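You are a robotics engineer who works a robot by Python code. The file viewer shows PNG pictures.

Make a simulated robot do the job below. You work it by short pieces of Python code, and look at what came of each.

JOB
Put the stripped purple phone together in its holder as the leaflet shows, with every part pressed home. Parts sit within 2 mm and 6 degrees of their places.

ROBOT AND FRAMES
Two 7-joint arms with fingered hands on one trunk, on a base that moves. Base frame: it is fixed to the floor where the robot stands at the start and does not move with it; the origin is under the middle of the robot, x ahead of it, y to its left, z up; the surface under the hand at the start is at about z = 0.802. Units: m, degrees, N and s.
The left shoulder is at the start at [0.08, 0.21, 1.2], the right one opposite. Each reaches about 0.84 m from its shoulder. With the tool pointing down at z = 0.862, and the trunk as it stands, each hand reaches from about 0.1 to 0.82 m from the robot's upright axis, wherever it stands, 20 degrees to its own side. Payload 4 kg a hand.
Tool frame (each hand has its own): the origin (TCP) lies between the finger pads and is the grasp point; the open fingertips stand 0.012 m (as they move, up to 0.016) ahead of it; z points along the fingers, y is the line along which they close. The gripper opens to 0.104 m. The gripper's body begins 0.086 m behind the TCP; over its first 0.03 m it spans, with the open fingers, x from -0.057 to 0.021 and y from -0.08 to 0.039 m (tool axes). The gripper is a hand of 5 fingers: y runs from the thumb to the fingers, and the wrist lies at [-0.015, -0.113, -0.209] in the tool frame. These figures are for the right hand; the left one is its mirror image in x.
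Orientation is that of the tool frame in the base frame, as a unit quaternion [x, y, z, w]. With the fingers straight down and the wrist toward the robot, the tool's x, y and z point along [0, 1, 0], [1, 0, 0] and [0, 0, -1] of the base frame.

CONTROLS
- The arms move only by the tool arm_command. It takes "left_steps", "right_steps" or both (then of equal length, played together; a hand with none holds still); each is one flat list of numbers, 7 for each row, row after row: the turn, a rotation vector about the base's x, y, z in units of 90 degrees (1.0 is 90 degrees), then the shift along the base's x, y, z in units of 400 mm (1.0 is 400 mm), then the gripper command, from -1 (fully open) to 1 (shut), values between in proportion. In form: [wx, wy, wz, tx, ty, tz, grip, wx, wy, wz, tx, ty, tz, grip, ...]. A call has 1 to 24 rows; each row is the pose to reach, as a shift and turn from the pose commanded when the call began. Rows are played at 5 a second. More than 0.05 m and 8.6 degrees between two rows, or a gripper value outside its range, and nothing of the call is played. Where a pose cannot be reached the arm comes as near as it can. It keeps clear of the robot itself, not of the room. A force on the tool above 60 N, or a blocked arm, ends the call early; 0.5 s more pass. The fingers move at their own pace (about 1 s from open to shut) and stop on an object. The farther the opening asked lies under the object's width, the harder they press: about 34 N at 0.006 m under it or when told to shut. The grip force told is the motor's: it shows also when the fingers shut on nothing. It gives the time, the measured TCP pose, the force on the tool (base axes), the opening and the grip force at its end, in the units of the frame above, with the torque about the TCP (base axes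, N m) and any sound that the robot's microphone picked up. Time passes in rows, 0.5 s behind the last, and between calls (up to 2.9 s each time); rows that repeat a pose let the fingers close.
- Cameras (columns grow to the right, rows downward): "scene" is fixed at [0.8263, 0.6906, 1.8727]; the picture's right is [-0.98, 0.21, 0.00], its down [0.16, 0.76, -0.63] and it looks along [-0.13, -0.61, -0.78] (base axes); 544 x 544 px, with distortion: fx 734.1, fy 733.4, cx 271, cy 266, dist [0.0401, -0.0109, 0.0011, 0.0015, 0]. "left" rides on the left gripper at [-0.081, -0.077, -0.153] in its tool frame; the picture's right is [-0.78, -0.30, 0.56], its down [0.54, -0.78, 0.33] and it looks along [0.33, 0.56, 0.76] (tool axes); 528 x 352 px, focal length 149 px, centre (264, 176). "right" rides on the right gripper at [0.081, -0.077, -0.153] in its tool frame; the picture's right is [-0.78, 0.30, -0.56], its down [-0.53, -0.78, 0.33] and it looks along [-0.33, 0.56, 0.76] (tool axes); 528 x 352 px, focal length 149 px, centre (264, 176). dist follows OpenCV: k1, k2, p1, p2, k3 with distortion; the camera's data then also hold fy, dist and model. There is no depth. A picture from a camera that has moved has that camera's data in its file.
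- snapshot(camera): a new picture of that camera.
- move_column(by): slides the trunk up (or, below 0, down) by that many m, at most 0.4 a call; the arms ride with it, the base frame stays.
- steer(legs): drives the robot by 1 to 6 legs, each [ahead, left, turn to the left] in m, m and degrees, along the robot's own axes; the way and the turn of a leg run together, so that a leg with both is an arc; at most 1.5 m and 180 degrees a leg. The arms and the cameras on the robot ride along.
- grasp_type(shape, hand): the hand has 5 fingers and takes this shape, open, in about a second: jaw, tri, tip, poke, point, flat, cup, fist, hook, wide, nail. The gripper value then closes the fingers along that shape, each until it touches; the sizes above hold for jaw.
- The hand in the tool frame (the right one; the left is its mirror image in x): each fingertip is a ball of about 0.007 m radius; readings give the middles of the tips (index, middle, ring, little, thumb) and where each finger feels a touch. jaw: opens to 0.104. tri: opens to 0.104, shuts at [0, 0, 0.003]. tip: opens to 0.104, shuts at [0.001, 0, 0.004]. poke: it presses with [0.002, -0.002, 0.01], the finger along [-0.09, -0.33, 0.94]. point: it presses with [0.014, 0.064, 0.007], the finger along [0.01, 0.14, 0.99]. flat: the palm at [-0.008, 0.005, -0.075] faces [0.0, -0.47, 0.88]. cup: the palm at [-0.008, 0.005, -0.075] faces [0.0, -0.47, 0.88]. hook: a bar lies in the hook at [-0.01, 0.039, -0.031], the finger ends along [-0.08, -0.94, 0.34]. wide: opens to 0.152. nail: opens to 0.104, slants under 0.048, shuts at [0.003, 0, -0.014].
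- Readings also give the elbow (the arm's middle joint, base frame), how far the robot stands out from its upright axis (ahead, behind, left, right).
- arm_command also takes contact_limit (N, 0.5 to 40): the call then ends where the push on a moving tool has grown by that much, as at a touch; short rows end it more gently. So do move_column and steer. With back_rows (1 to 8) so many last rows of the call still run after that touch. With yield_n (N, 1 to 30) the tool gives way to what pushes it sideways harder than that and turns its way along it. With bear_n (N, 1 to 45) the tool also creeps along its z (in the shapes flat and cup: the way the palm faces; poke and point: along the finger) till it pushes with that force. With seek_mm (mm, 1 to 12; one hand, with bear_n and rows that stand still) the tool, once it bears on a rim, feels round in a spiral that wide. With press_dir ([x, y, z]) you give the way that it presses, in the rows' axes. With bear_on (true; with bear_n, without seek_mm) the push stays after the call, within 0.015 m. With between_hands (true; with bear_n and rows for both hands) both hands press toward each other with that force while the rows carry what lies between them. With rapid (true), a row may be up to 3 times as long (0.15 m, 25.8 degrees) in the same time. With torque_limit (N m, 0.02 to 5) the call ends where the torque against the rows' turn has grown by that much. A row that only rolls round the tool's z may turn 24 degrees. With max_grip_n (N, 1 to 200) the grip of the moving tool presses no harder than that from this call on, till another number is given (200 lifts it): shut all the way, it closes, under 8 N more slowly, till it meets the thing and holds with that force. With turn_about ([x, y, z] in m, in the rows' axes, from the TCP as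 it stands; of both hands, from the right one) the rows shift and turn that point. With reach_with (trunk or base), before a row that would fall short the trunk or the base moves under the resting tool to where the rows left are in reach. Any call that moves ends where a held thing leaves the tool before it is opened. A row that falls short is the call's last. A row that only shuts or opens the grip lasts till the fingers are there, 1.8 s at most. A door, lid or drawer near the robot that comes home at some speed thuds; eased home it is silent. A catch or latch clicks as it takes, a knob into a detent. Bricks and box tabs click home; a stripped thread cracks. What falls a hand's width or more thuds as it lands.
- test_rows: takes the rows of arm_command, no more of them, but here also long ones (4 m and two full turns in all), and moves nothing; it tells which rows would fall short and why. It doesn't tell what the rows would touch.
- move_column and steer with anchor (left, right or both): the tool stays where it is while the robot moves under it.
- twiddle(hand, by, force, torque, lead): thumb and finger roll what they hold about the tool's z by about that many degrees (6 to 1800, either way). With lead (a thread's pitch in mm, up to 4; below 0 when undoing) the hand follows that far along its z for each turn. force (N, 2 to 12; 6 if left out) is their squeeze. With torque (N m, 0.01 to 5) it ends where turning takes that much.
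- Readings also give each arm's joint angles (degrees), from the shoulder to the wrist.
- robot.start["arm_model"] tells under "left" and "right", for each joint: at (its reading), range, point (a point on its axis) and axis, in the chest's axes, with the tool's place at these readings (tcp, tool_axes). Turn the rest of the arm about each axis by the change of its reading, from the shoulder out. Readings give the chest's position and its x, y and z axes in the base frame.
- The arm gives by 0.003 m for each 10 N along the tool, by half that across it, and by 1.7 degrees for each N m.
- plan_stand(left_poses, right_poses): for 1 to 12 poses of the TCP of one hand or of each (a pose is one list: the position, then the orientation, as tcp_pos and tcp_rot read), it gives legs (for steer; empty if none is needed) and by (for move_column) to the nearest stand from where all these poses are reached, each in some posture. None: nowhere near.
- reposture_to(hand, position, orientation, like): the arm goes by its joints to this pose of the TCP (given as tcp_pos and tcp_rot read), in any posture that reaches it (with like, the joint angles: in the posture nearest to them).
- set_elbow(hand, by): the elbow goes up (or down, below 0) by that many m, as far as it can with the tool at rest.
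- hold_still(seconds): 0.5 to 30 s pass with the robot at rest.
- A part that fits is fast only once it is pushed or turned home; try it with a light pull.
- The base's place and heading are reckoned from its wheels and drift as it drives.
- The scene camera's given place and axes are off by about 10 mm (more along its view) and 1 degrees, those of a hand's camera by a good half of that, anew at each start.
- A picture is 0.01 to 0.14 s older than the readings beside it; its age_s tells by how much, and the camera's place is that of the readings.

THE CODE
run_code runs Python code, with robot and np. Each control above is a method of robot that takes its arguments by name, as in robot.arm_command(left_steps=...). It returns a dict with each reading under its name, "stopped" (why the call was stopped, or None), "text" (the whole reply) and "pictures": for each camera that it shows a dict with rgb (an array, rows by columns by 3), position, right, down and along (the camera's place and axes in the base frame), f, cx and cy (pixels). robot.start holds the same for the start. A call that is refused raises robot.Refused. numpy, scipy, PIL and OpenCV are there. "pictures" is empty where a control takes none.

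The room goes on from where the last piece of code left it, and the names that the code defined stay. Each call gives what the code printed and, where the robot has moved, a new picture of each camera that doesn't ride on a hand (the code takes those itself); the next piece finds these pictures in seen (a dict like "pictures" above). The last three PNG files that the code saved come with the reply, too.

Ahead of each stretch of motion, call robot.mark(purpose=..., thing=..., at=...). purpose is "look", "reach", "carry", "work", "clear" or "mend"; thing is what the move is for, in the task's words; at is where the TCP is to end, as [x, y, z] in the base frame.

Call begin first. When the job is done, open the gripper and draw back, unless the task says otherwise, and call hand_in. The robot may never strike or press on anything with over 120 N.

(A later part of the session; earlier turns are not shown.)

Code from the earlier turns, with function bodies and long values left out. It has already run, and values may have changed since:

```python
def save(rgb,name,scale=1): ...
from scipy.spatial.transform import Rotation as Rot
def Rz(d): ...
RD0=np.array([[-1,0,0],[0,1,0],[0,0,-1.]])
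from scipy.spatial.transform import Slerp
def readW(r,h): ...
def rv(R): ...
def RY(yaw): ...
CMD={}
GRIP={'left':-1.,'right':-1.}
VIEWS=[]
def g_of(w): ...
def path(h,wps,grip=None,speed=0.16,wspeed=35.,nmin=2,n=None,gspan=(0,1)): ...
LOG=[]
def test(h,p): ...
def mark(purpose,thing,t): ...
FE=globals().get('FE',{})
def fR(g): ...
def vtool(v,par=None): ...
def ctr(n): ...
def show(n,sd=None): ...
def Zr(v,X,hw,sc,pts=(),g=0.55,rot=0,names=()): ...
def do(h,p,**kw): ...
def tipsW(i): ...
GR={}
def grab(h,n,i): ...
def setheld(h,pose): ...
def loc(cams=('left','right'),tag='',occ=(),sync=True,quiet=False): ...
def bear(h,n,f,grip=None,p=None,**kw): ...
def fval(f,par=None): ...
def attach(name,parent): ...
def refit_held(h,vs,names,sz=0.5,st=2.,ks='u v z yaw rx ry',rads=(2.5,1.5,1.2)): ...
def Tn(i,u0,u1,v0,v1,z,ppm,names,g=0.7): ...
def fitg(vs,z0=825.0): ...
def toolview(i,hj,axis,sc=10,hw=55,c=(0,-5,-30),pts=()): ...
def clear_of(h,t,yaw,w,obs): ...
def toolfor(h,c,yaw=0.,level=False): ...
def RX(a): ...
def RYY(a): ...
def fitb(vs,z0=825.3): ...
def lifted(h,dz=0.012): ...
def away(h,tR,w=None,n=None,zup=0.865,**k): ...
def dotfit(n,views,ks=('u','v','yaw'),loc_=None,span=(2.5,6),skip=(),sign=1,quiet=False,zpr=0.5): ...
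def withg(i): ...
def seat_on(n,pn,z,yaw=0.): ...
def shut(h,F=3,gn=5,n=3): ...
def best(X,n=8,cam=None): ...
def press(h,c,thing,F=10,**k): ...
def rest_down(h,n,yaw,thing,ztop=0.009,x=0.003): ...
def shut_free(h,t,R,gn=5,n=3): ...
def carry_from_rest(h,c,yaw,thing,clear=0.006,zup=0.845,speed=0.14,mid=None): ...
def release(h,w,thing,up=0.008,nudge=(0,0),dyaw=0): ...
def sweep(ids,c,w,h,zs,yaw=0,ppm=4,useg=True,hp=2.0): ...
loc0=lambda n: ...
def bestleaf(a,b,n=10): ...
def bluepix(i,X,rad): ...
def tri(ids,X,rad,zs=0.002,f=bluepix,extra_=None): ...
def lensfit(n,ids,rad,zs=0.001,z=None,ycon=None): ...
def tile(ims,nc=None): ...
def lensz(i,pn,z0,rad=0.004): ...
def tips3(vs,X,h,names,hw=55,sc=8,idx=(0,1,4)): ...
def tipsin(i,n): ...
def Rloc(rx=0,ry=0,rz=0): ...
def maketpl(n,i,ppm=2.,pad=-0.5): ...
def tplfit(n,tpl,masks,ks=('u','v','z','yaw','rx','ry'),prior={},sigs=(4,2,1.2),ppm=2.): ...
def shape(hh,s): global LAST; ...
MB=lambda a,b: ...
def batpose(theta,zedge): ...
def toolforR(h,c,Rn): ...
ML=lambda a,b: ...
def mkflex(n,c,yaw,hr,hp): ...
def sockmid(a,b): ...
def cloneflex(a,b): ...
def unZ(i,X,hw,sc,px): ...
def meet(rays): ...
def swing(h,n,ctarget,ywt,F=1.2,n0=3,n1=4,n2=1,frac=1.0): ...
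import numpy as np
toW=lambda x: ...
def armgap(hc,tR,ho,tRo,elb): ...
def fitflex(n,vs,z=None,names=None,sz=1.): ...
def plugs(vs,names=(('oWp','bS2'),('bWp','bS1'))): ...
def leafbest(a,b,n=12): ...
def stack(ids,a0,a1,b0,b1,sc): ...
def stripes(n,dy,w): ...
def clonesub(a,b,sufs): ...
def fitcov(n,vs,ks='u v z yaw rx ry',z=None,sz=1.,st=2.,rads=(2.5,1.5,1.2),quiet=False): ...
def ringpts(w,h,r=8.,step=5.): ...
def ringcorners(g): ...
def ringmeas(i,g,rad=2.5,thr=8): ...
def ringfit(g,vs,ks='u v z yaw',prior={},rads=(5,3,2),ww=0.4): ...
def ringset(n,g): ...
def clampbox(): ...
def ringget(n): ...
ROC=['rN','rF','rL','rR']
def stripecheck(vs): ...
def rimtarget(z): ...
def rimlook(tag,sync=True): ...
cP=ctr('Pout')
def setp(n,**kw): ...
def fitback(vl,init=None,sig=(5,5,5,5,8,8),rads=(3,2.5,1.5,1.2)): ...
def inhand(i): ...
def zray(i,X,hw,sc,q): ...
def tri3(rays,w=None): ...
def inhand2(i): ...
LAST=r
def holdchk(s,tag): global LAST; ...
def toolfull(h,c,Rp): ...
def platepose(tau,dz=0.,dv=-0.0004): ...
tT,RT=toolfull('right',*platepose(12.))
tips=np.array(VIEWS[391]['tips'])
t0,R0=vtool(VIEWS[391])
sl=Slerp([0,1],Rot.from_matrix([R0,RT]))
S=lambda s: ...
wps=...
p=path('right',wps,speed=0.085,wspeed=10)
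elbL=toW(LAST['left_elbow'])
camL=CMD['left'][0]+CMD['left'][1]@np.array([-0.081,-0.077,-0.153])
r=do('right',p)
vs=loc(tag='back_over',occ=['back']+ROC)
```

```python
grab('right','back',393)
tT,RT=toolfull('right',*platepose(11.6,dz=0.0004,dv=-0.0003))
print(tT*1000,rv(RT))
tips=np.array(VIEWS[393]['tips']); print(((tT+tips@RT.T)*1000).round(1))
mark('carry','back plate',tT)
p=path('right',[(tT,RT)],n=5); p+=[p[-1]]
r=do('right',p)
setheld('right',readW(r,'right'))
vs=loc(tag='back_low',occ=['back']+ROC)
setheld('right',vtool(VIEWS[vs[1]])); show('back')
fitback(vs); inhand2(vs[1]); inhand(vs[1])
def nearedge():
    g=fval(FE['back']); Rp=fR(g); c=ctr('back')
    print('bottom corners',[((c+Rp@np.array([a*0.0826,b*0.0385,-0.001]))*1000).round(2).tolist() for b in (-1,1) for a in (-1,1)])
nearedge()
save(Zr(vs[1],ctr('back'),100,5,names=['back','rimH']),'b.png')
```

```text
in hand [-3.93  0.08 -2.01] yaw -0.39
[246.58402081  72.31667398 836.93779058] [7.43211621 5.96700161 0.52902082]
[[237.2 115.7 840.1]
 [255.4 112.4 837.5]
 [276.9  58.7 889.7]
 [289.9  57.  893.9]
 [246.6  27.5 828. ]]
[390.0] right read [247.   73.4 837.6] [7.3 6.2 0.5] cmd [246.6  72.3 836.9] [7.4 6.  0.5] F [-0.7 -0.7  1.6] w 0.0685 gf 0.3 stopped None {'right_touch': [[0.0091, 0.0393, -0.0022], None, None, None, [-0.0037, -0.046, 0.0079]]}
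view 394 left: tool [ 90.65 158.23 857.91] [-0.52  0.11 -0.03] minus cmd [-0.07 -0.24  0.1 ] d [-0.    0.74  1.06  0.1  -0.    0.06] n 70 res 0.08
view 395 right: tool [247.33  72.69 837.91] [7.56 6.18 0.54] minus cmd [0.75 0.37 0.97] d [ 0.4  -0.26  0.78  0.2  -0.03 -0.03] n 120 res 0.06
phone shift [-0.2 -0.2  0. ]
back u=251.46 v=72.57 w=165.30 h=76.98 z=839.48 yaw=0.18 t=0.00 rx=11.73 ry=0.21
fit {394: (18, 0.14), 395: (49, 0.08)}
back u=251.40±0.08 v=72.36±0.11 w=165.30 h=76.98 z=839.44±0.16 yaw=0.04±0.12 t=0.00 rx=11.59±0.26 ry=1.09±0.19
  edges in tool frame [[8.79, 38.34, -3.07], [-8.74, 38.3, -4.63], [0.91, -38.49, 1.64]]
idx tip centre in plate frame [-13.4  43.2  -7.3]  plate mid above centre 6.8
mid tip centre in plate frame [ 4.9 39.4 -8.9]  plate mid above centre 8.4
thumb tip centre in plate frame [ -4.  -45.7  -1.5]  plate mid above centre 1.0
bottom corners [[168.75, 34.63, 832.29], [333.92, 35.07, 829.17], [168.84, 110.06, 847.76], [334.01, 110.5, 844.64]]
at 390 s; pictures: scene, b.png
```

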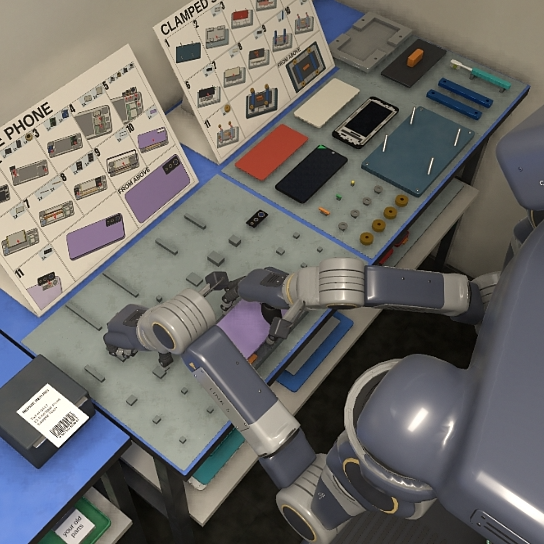

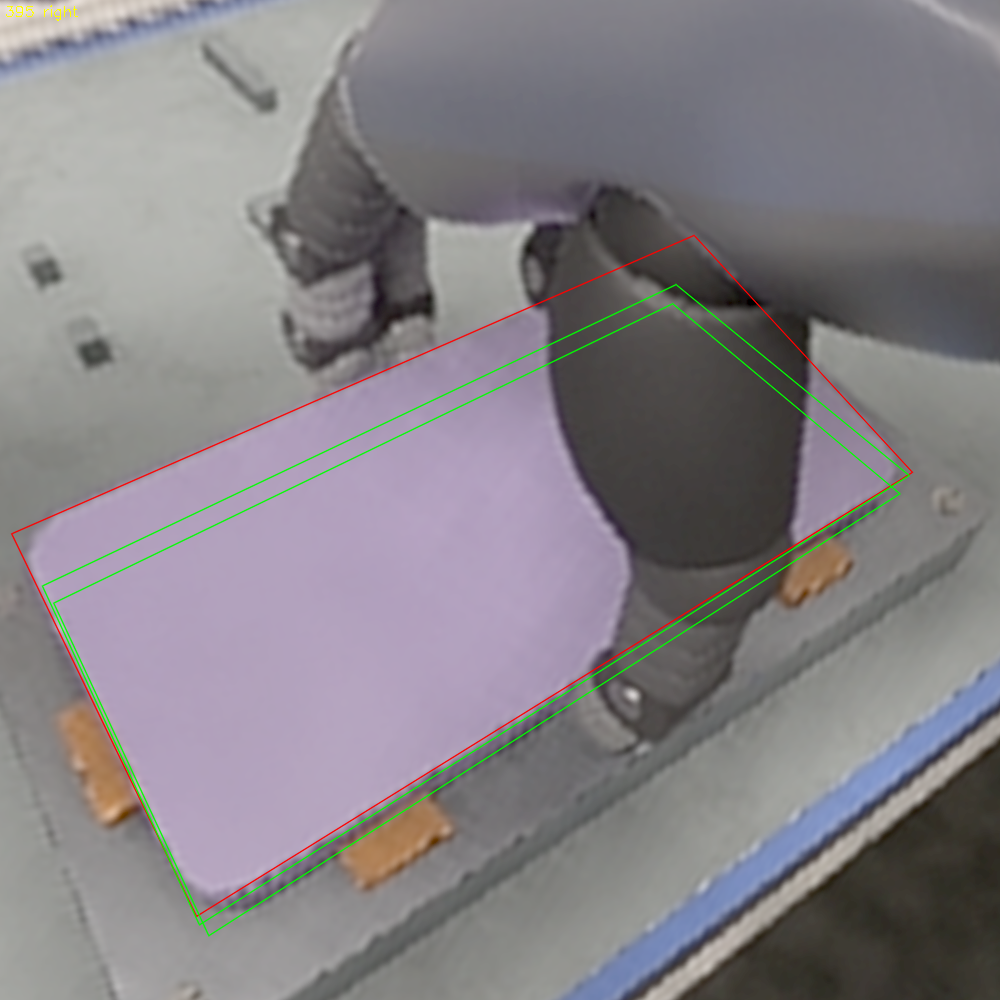

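```python
t0,R0=CMD['right']; print(t0*1000,rv(R0))
th=t0+R0@np.array([0,-0.0445,0.0027])
def pose_rel(da,dy,du=-0.00065,dz=0.0002):
    Q=Rot.from_euler('x',da,degrees=True).as_matrix(); R=Q@R0
    t=th+[du,0,dz]-R@np.array([0,-0.0445-dy/1000,0.0027]); return t,R
seq=[(-0.9,0,71.),(-2.4,1.6,74.4),(-4.6,3.2,77.8),(-5.6,3.3,81.4),(-5.9,3.3,86.),(-5.9,3.3,86.)]
p=[(*pose_rel(a,dy),g_of(w/1000) if w>71 else GRIP['right']) for a,dy,w in seq]
for q in p: print((q[0]*1000).round(1),rv(q[1]).round(1),round(q[2],3))
mark('carry','back plate',p[-1][0])
r=do('right',p)
setp('back',u=250.7,v=73.4,z=831.7,yaw=0.16,rx=0,ry=0)
vs=loc(tag='back_released',occ=['back']+ROC)
fitback(vs,rads=(4,2.5,1.5,1.2)); nearedge(); print((tipsW(vs[1])*1000).round(1))
save(Zr(vs[0],ctr('back'),100,5,names=['back','rimH']),'a.png'); save(Zr(vs[1],ctr('back'),100,5,names=['back','rimH']),'b.png')
```

```text
[247.33365804  72.68922274 837.91218232] [7.5621772  6.18013859 0.54164023]
[246.7  72.8 837.4] [6.7 6.2 0.5] -0.365
[246.7  74.6 836.4] [5.2 6.2 0.4] -0.431
[246.7  76.4 834.7] [3.  6.2 0.3] -0.496
[246.7  76.6 833.9] [2.  6.2 0.2] -0.565
[246.7  76.6 833.7] [1.7 6.2 0.2] -0.654
[246.7  76.6 833.7] [1.7 6.2 0.2] -0.654
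[391.7] right read [248.1  77.  832.2] [1.6 6.4 0.1] cmd [246.7  76.6 833.7] [1.7 6.2 0.2] F [-0.3 -0.2  0.8] w 0.0826 gf 0.1 stopped None {}
view 396 left: tool [ 90.63 158.43 857.69] [-0.51  0.11 -0.05] minus cmd [-0.02  0.2  -0.22] d [-0.07  0.75  1.    0.11  0.    0.03] n 73 res 0.09
view 397 right: tool [247.06  77.01 832.27] [1.75 6.33 0.19] minus cmd [ 0.39  0.38 -1.4 ] d [-0.7  -0.1   0.13  0.11 -0.05  0.03] n 135 res 0.05
phone shift [-0.2 -0.2  0. ]
fit {396: (36, 0.14), 397: (45, 0.16)}
back u=251.45±0.07 v=74.43±0.11 w=165.30 h=76.98 z=831.15±0.24 yaw=-0.50±0.09 t=0.00 rx=-0.27±0.45 ry=1.46±0.28
bottom corners [[168.53, 36.64, 832.44], [333.67, 35.2, 828.23], [169.19, 113.64, 832.08], [334.33, 112.2, 827.86]]
[[239.  127.5 831. ]
 [255.2 128.1 828.4]
 [278.4  68.9 884.2]
 [289.6  66.1 889.7]
 [246.3  26.3 829. ]]
at 392 s; pictures: scene, a.png, b.png
```

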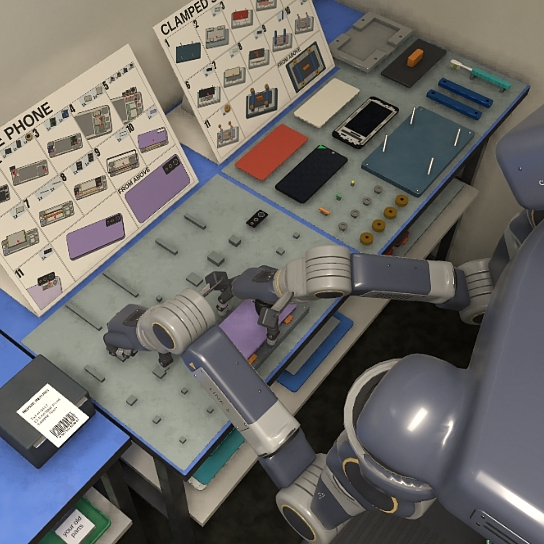

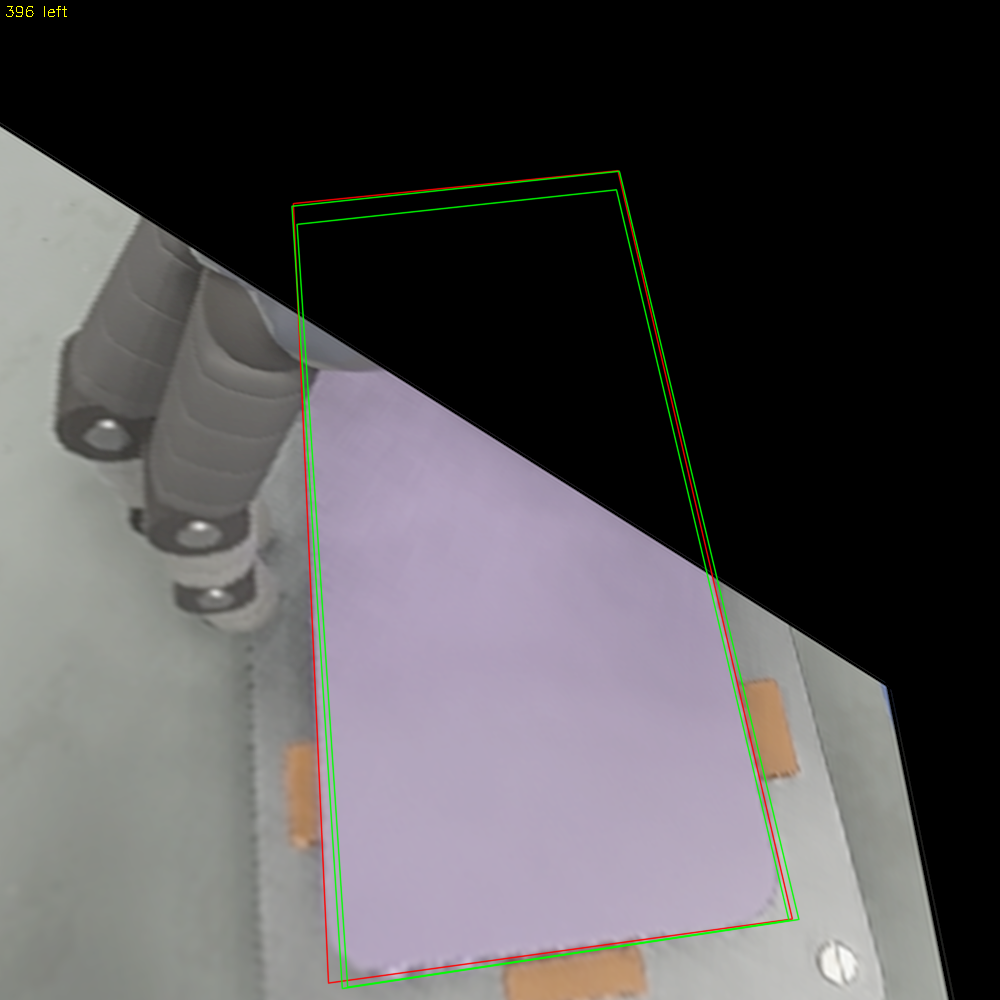

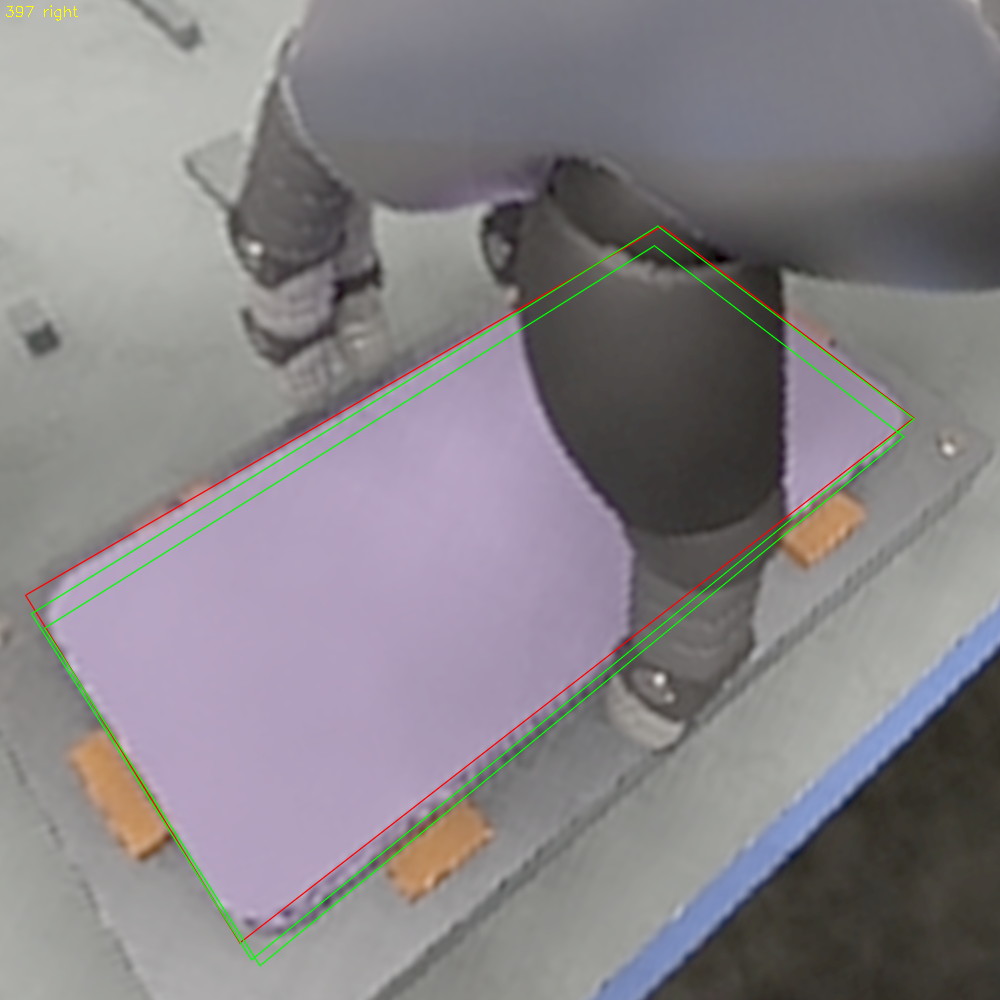

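```python
t0,R0=CMD['right']; c=ctr('back')
Rq=Rz(-0.3)@Rot.from_euler('x',1.4,degrees=True).as_matrix()@RD0
sl=Slerp([0,1],Rot.from_matrix([R0,Rq])); S=lambda s: sl(s).as_matrix()
tq=np.array([c[0]-0.0015,c[1],0.8460])
mark('work','back plate',tq-[0,0,0.003])
g0=GRIP['right']
p=[(t0+[0,-0.001,0.005],S(.1),g0),(t0+[0.0005,-0.0015,0.012],S(.45),g0),(np.r_[tq[:2],0.849],S(.85),g0),(np.r_[tq[:2],0.849],Rq,g_of(0.075)),(np.r_[tq[:2],0.848],Rq,g_of(0.052)),(tq,Rq,g_of(0.052))]
r=do('right',p)
vs=loc(tag='back_hover2',occ=['back']+ROC)
fitback(vs,sig=(2,2,1,2,1,0.7),rads=(2.5,1.5,1.2)); nearedge(); print((tipsW(vs[1])*1000).round(1))
print('to go',((cP-ctr('back'))*1000).round(2))
save(Zr(vs[0],ctr('back'),100,5,names=['back']),'a.png'); save(Zr(vs[1],ctr('back'),100,5,names=['back']),'b.png')
```

```text
[393.3] right read [248.6  74.6 844.6] [ 1.  -0.1 -0.2] cmd [250.   74.4 846. ] [ 1.4 -0.  -0.3] F [1.2 0.9 0.1] w 0.0528 gf 0.0 stopped None {}
view 398 left: tool [ 90.66 158.35 857.66] [-0.49  0.12 -0.06] minus cmd [ 0.03 -0.08 -0.03] d [-0.05  0.81  0.96  0.13  0.01  0.03] n 73 res 0.09
view 399 right: tool [249.84  74.98 845.65] [ 1.21 -0.19 -0.22] minus cmd [-0.11  0.55 -0.35] d [ 0.34 -0.36  0.44  0.17 -0.08 -0.03] n 130 res 0.05
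phone shift [-0.2 -0.2  0. ]
fit {398: (27, 0.09), 399: (27, 0.21)}
back u=251.36±0.09 v=74.55±0.14 w=165.30 h=76.98 z=831.40±0.26 yaw=-0.42±0.11 t=0.00 rx=-0.42±0.50 ry=1.19±0.28
bottom corners [[168.48, 36.66, 832.39], [333.64, 35.44, 828.97], [169.03, 113.65, 831.83], [334.19, 112.43, 828.41]]
[[241.1 108.  842.4]
 [258.6 109.8 842.3]
 [274.2  66.8 901. ]
 [286.3  64.3 908.1]
 [250.7  41.6 842.6]]
to go [-0.66 -1.07 -7.3 ]
at 393 s; pictures: scene, a.png, b.png
```

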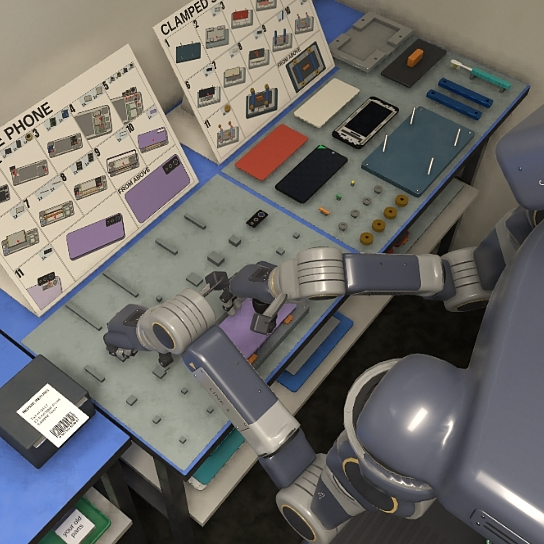

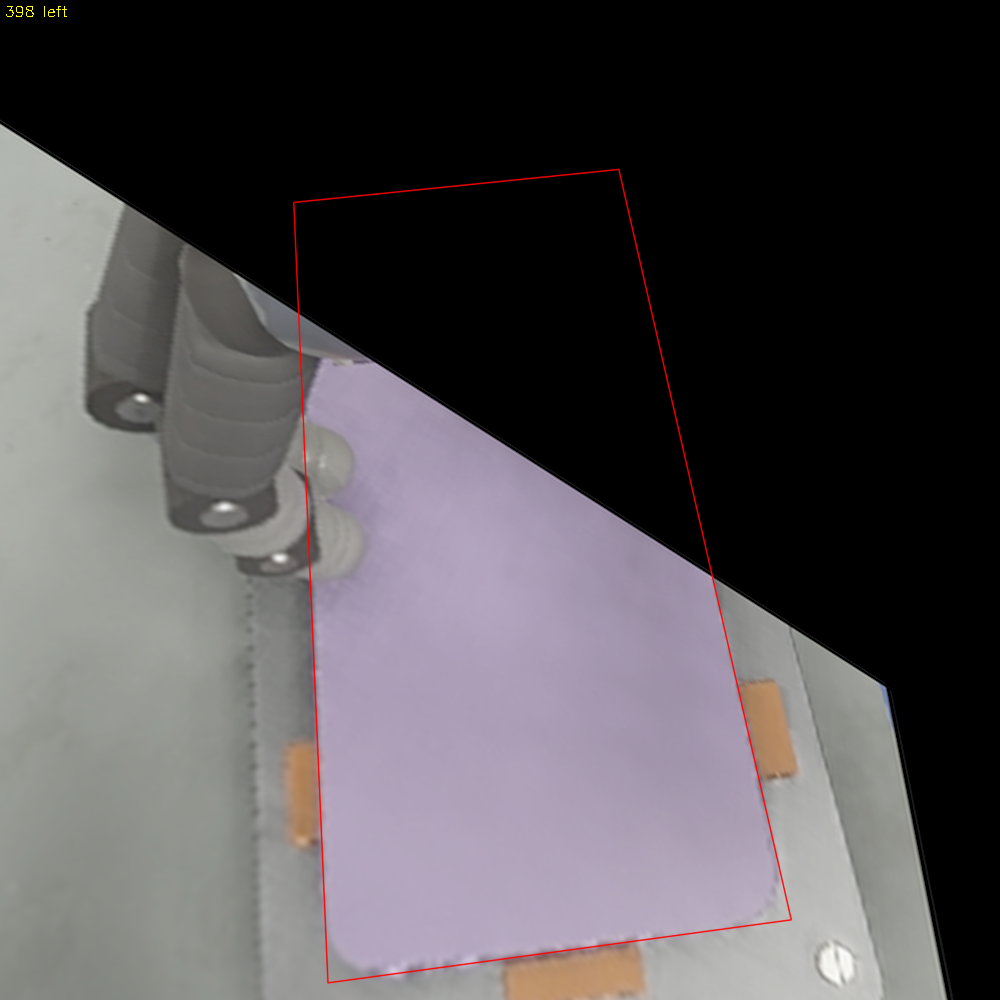

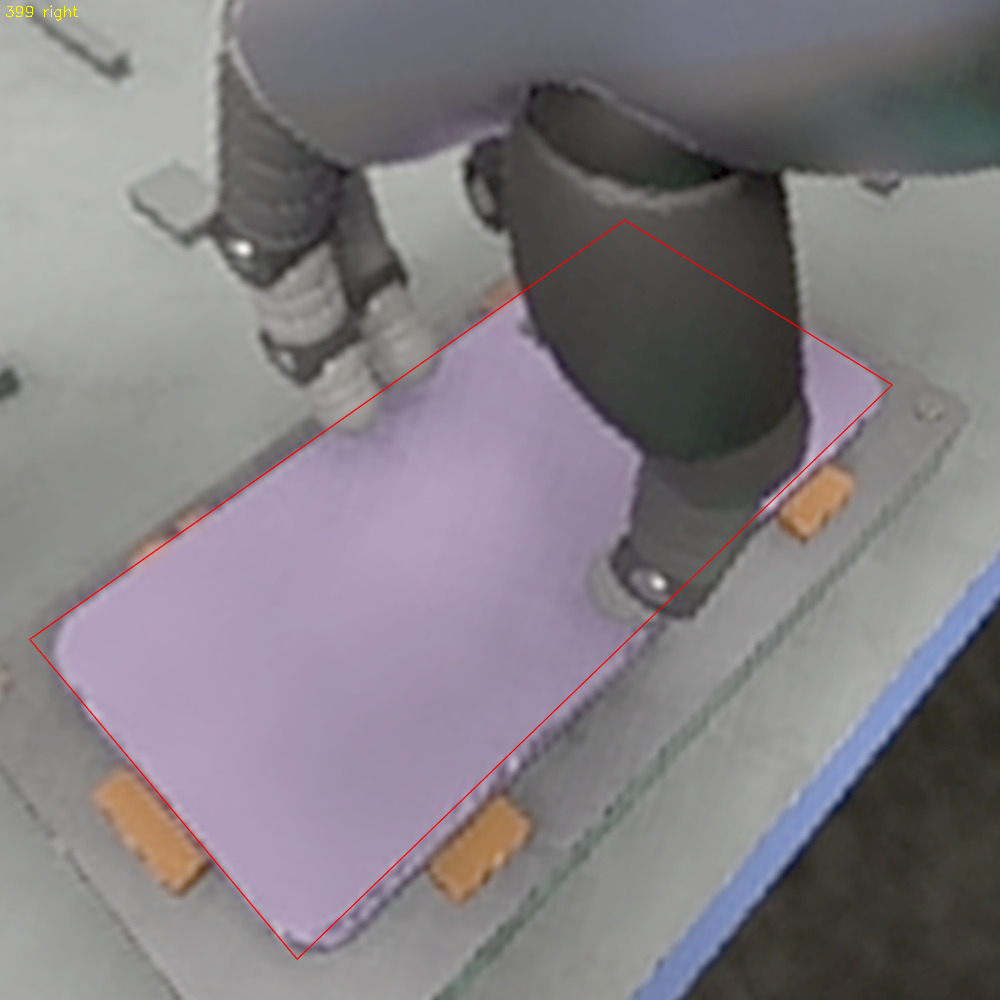

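```python
t0,R0=CMD['right']; c0=ctr('back'); g=fval(FE['back'])
t1=t0+[0,-0.0004,-0.0017]; gq=g_of(0.040)
da=(0.16-g['yaw'])*1.1; dc=(cP-c0)*1.15; dc[2]=0
p=[(t1,R0,gq)]*4
for k in range(1,5):
    s=k/4; Q=Rz(da*s); t=c0+dc*s+Q@(t1-c0); t[2]=t1[2]; p.append((t,Q@R0,gq))
p+=[p[-1]]
mark('work','back plate',p[-1][0]-[0,0,0.001])
r=bear('right',0,1.5,p=p); print(r.get('heard'))
vs=loc(tag='back_nudge',occ=['back']+ROC,sync=False)
fitback(vs,sig=(2,2,1,2,1,0.7),rads=(2.5,1.5,1.2)); nearedge(); print((tipsW(vs[1])*1000).round(1))
print('to go',((cP-ctr('back'))*1000).round(2))
CMD['right']=(np.r_[vtool(VIEWS[vs[1]])[0][:2],CMD['right'][0][2]],vtool(VIEWS[vs[1]])[1])
save(Zr(vs[0],ctr('back'),100,5,names=['back']),'a.png'); save(Zr(vs[1],ctr('back'),100,5,names=['back']),'b.png')
```

```text
[395.2] right read [249.2  73.5 842.7] [ 1.1 -0.   0.3] cmd [249.1  73.3 843.9] [ 1.2 -0.2  0.4] F [-1.   1.6  2. ] w 0.0403 gf 0.1 stopped None {'right_touch': [None, None, None, None, [0.0047, -0.0324, 0.0122]]}
None
view 400 left: tool [ 90.7  158.46 857.64] [-0.5   0.12 -0.06] minus cmd [ 0.04  0.11 -0.02] d [-0.    0.78  0.99  0.12  0.01  0.03] n 72 res 0.08
view 401 right: tool [249.56  73.42 843.83] [ 1.13 -0.1   0.27] minus cmd [0.48 0.09 1.63] d [ 0.31 -0.97  0.49  0.06 -0.06 -0.05] n 132 res 0.06
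phone shift [-0.2 -0.2  0. ]
fit {400: (26, 0.15), 401: (11, 0.07)}
back u=251.14±0.09 v=73.54±0.15 w=165.30 h=76.98 z=831.09±0.32 yaw=-0.21±0.12 t=0.00 rx=-0.33±0.53 ry=0.29±0.34
bottom corners [[168.39, 35.34, 830.73], [333.59, 34.74, 829.89], [168.67, 112.34, 830.29], [333.87, 111.74, 829.45]]
[[240.4 100.  840.5]
 [258.7 100.5 840.7]
 [274.1  65.5 899.1]
 [284.9  63.9 905.5]
 [249.4  45.1 840.8]]
to go [-0.44 -0.06 -6.99]
at 395 s; pictures: scene, a.png, b.png
```

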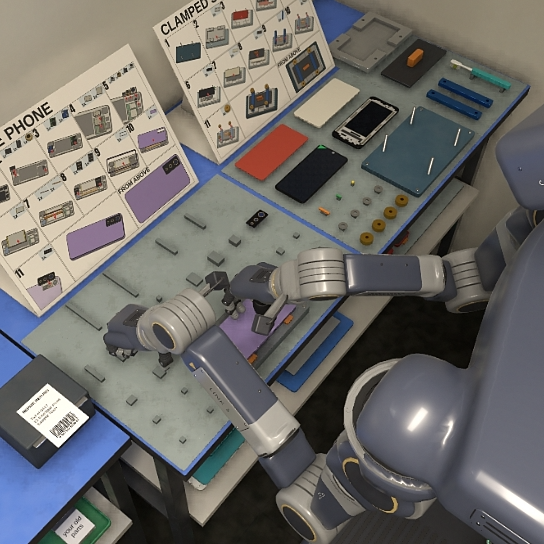

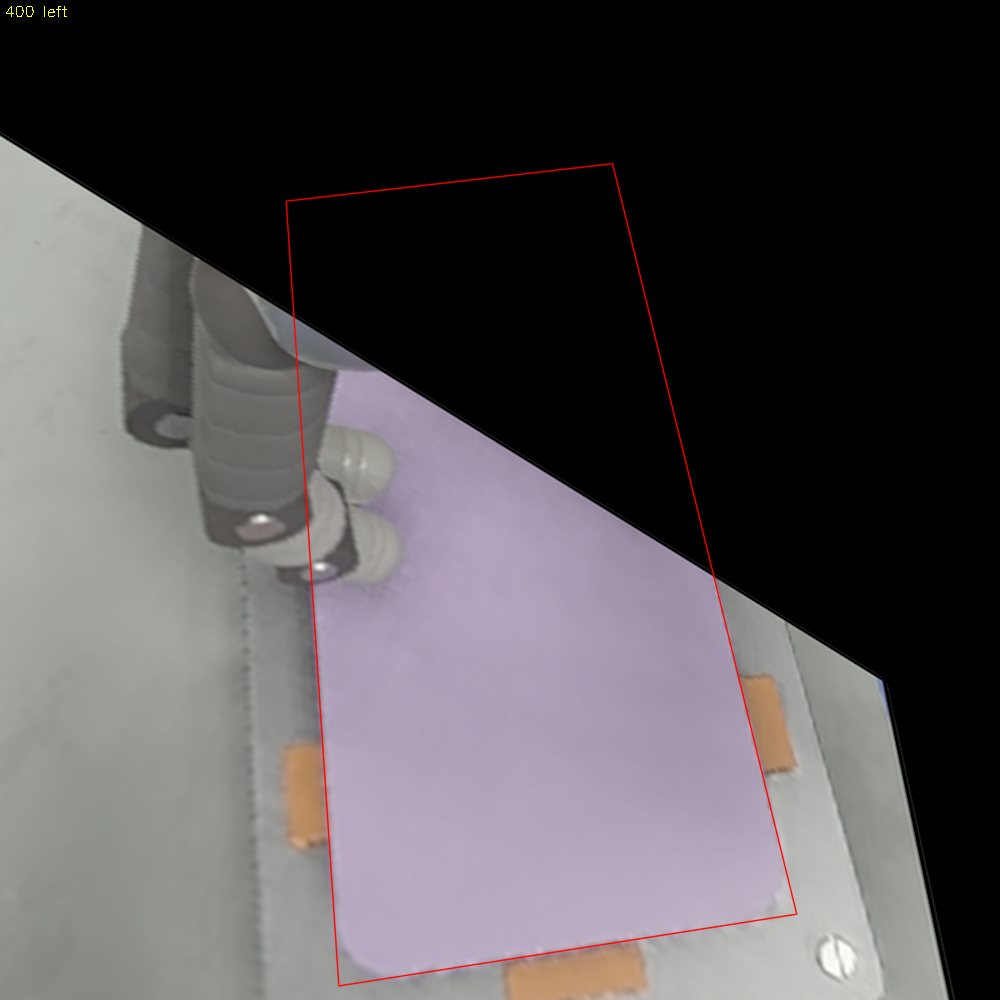

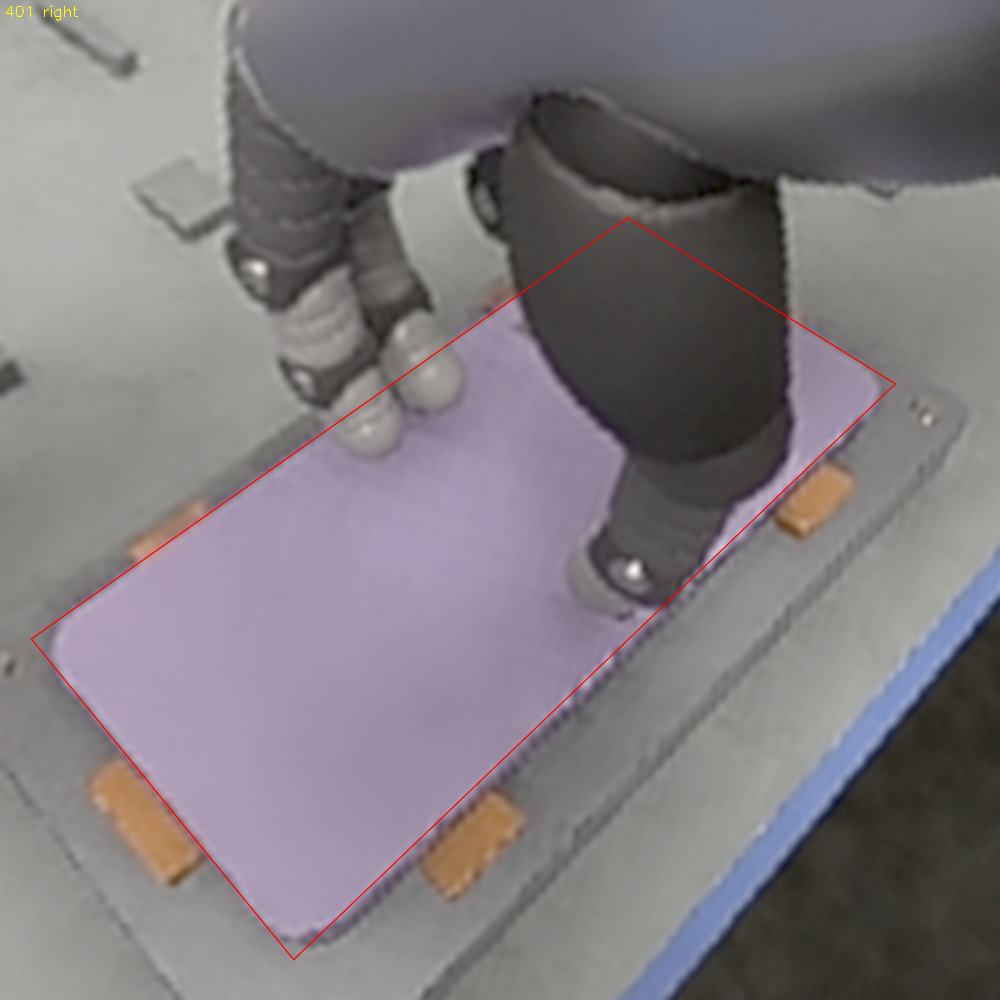

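```python
t0,R0=CMD['right']; th=t0+R0@np.array([0.0047,-0.0324,0.0122])
Q=Rot.from_euler('x',-1.5,degrees=True).as_matrix(); t1=th+Q@(t0-th)+[-0.0003,0,0]
p=[(t1,Q@R0,GRIP['right'])]*7
mark('work','back plate',t1-[0,0,0.001])
r=bear('right',0,12,p=p); print(r.get('heard'))
vs=loc(tag='back_press',occ=['back']+ROC,sync=False)
fitback(vs,sig=(2,2,1,2,1,0.7),rads=(2.5,1.5,1.2)); nearedge(); print((tipsW(vs[1])*1000).round(1))
print('to go',((cP-ctr('back'))*1000).round(2))
CMD['right']=(np.r_[vtool(VIEWS[vs[1]])[0][:2],CMD['right'][0][2]],vtool(VIEWS[vs[1]])[1])
save(Zr(vs[0],ctr('back'),100,5),'a.png'); save(Zr(vs[1],ctr('back'),100,5),'b.png')
```

```text
[397.1] right read [248.5  73.6 841.3] [-0.3  0.2  0.6] cmd [249.3  73.7 841.4] [-0.4 -0.1  0.3] F [ 1.1 -0.9 12.1] w 0.0399 gf 0.2 stopped None {'left_mean force': [0.1, 0.03, 0.01], 'right_mean force': [-0.58, -0.56, 11.37], 'right_touch': [[0.0135, 0.0277, 0.0121], [-0.0121, 0.025, 0.0125], None, None, [0.0037, -0.0332, 0.0122]], 'heard': 'snap'}
snap
view 402 left: tool [ 90.75 158.01 858.01] [-0.44  0.14 -0.07] minus cmd [ 0.09 -0.34  0.34] d [ 0.24 -0.01  0.36  0.07 -0.01  0.03] n 73 res 0.06
view 403 right: tool [248.86  74.16 842.12] [-0.16  0.15  0.74] minus cmd [-0.4   0.42  6.37] d [ 0.89  0.33  0.42  0.16 -0.08  0.01] n 137 res 0.05
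phone shift [-0.2 -0.2  0. ]
fit {402: (20, 0.06), 403: (19, 0.1)}
back u=251.14±0.09 v=74.12±0.15 w=165.30 h=76.98 z=830.42±0.30 yaw=0.00±0.12 t=0.00 rx=-0.59±0.57 ry=0.01±0.33
bottom corners [[168.55, 35.61, 829.83], [333.75, 35.62, 829.81], [168.54, 112.6, 829.04], [333.74, 112.61, 829.02]]
[[239.5 100.6 838.3]
 [257.8 101.3 838.3]
 [273.7  67.7 897.5]
 [284.5  66.3 903.9]
 [248.9  45.8 839.7]]
to go [-0.45 -0.64 -6.32]
at 397 s; pictures: scene, a.png, b.png
```

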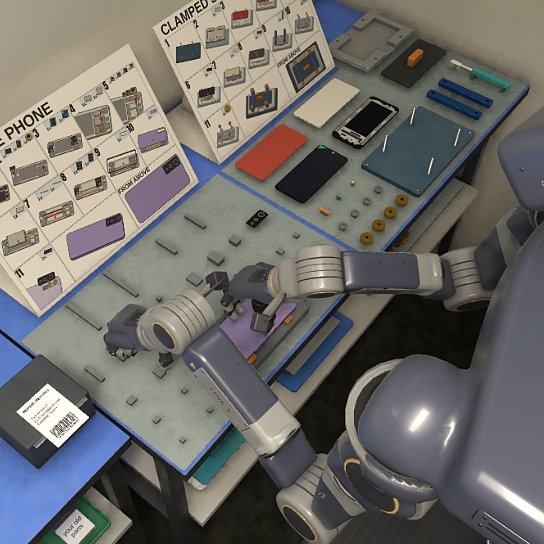

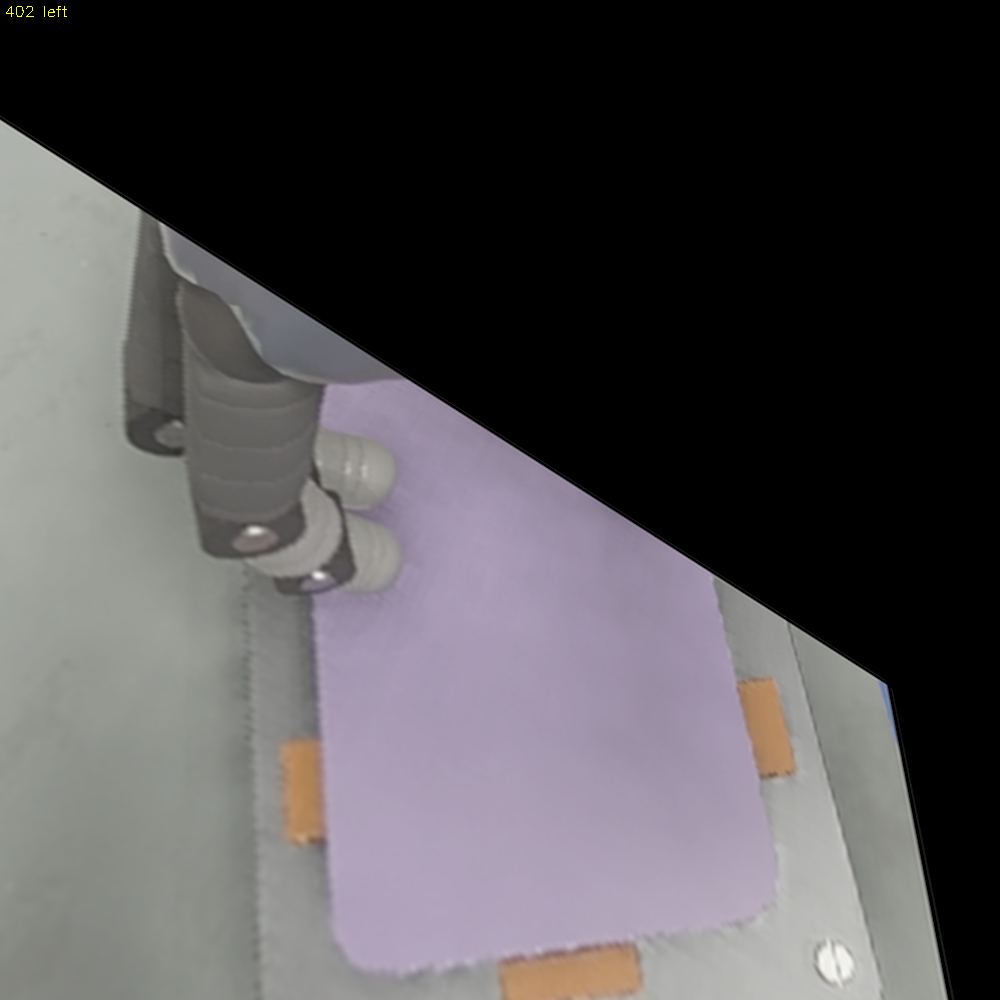

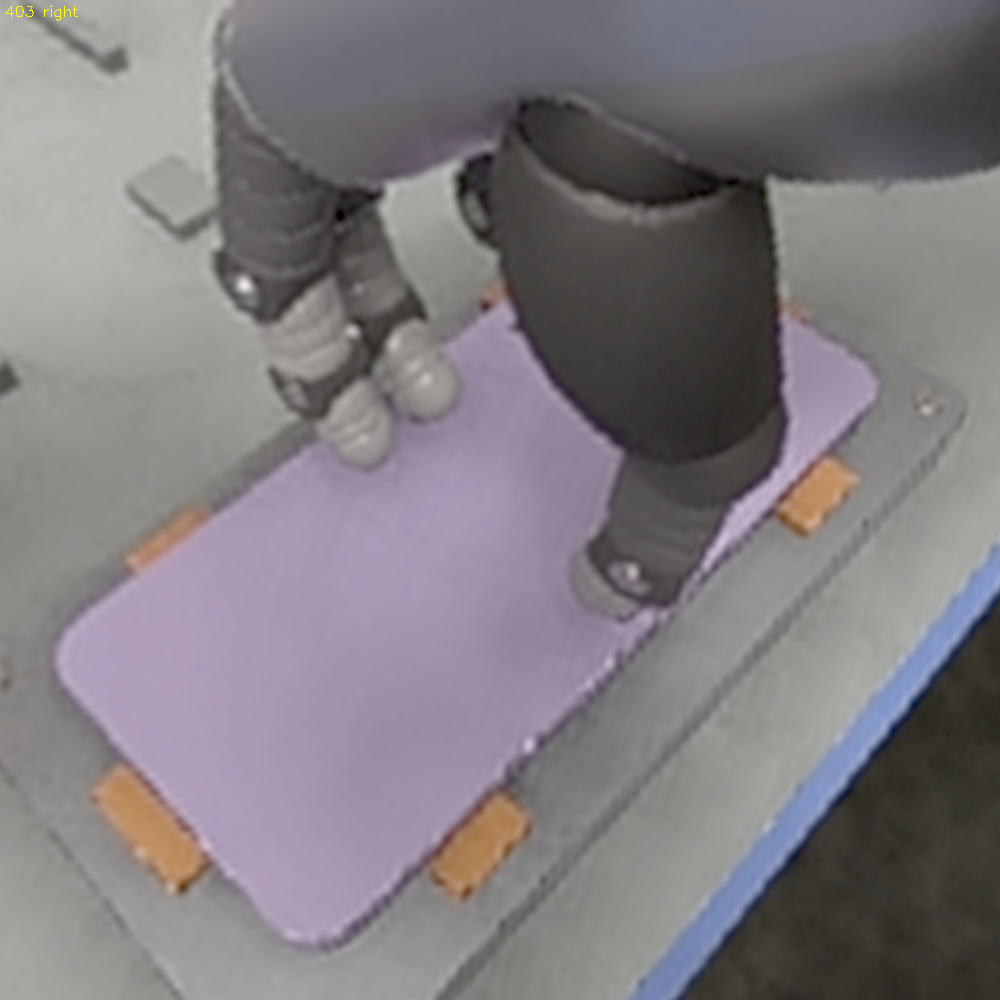

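```python
t0,R0=vtool(VIEWS[403]); CMD['right']=(np.r_[t0[:2],CMD['right'][0][2]],R0)
tu=np.array([0.335,0.092,0.862])
mark('clear','back plate',tu)
p=path('right',[(t0+[0.001,0,0.008],R0),(t0+[0.025,0.003,0.018],RY(0.3)),(tu,RY(0))],speed=0.12)
r=do('right',p)
shape('right','nail')
vs=loc(tag='back_done',occ=['back']+ROC)
fitback(vs,sig=(2,2,1,2,1,0.7),rads=(2.5,1.5,1.2))
show('lens'); print(FE['lens']); print([k for k in FE if 'len' in k or 'win' in k]); print(FE['win'])
save(Zr(vs[0],ctr('back'),100,5,names=['back']),'a.png'); save(Zr(vs[1],ctr('back'),100,5,names=['back']),'b.png')
print(best(ctr('lens')))
```

```text
[398.5] right read [333.4  90.6 863. ] [-0.1 -0.2 -0.1] cmd [335.  92. 862.] [-0.  0.  0.] F [-0.4 -0.  -0.2] w 0.0404 gf 0.0 stopped None {}
right nail [[0.0009, 0.0521, 0.0041], [-0.0092, -0.0044, -0.0434], [-0.0246, -0.0069, -0.0554], [-0.0354, -0.0085, -0.0618], [0.0, -0.0579, 0.0022]] 0.0983 None
view 404 left: tool [ 90.83 158.56 857.8 ] [-0.51  0.12 -0.1 ] minus cmd [0.16 0.21 0.14] d [ 0.29  0.03  0.33  0.1  -0.   -0.01] n 79 res 0.08
view 405 right: tool [334.07  90.69 863.19] [-0.03 -0.32 -0.09] minus cmd [-0.93 -1.31  1.19] d [ 0.52 -0.21  0.3   0.03 -0.1  -0.07] n 156 res 0.06
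phone shift [-0.2 -0.2  0. ]
fit {404: (30, 0.06), 405: (45, 0.14)}
back u=251.08±0.09 v=74.02±0.08 w=165.30 h=76.98 z=830.24±0.15 yaw=0.10±0.07 t=0.00 rx=0.17±0.36 ry=-0.08±0.17
lens u=456.53 v=224.14 w=45.23 h=21.58 z=811.69 yaw=0.07 t=0.00
{'name': 'lens', 'pol': -1, 'ch': 'Y', 'r': 3, 'kind': 'rect', 'sides': (0, 1, 2, 3), 'thr': 15, 'step': 3.0, 'wt': 0.7, 'mode': 'back', 'k': {'u': 'lens.u', 'v': 'lens.v', 'w': 'lens.w', 'h': 'lens.h', 'z': 'lens.z', 'yaw': 'lens.yaw', 't': 'lens.t', 'rx': 'lens.rx', 'ry': 'lens.ry'}}
['lens', 'win']
{'name': 'win', 'pol': -1, 'ch': 'PG', 'r': 0.0, 'kind': 'rect', 'sides': (0, 1, 2, 3), 'thr': 8, 'step': 3, 'wt': 1.0, 'mode': 'top', 'k': {'u': 'win.u', 'v': 'win.v', 'w': 'win.w', 'h': 'win.h', 'z': 'win.z', 'yaw': 'win.yaw', 't': 'win.t', 'rx': 'win.rx', 'ry': 'win.ry', 'p_u': 'backF.u', 'p_v': 'backF.v', 'p_w': 'backF.w', 'p_h': 'backF.h', 'p_z': 'backF.z', 'p_yaw': 'backF.yaw', 'p_t': 'backF.t', 'p_rx': 'backF.rx', 'p_ry': 'backF.ry'}, 'parent': 'backF'}
[(1.76, 10), (1.24, 110), (1.24, 7), (1.23, 112), (1.11, 114), (1.11, 107), (0.9, 25), (0.86, 21)]
at 399 s; pictures: scene, a.png, b.png
```

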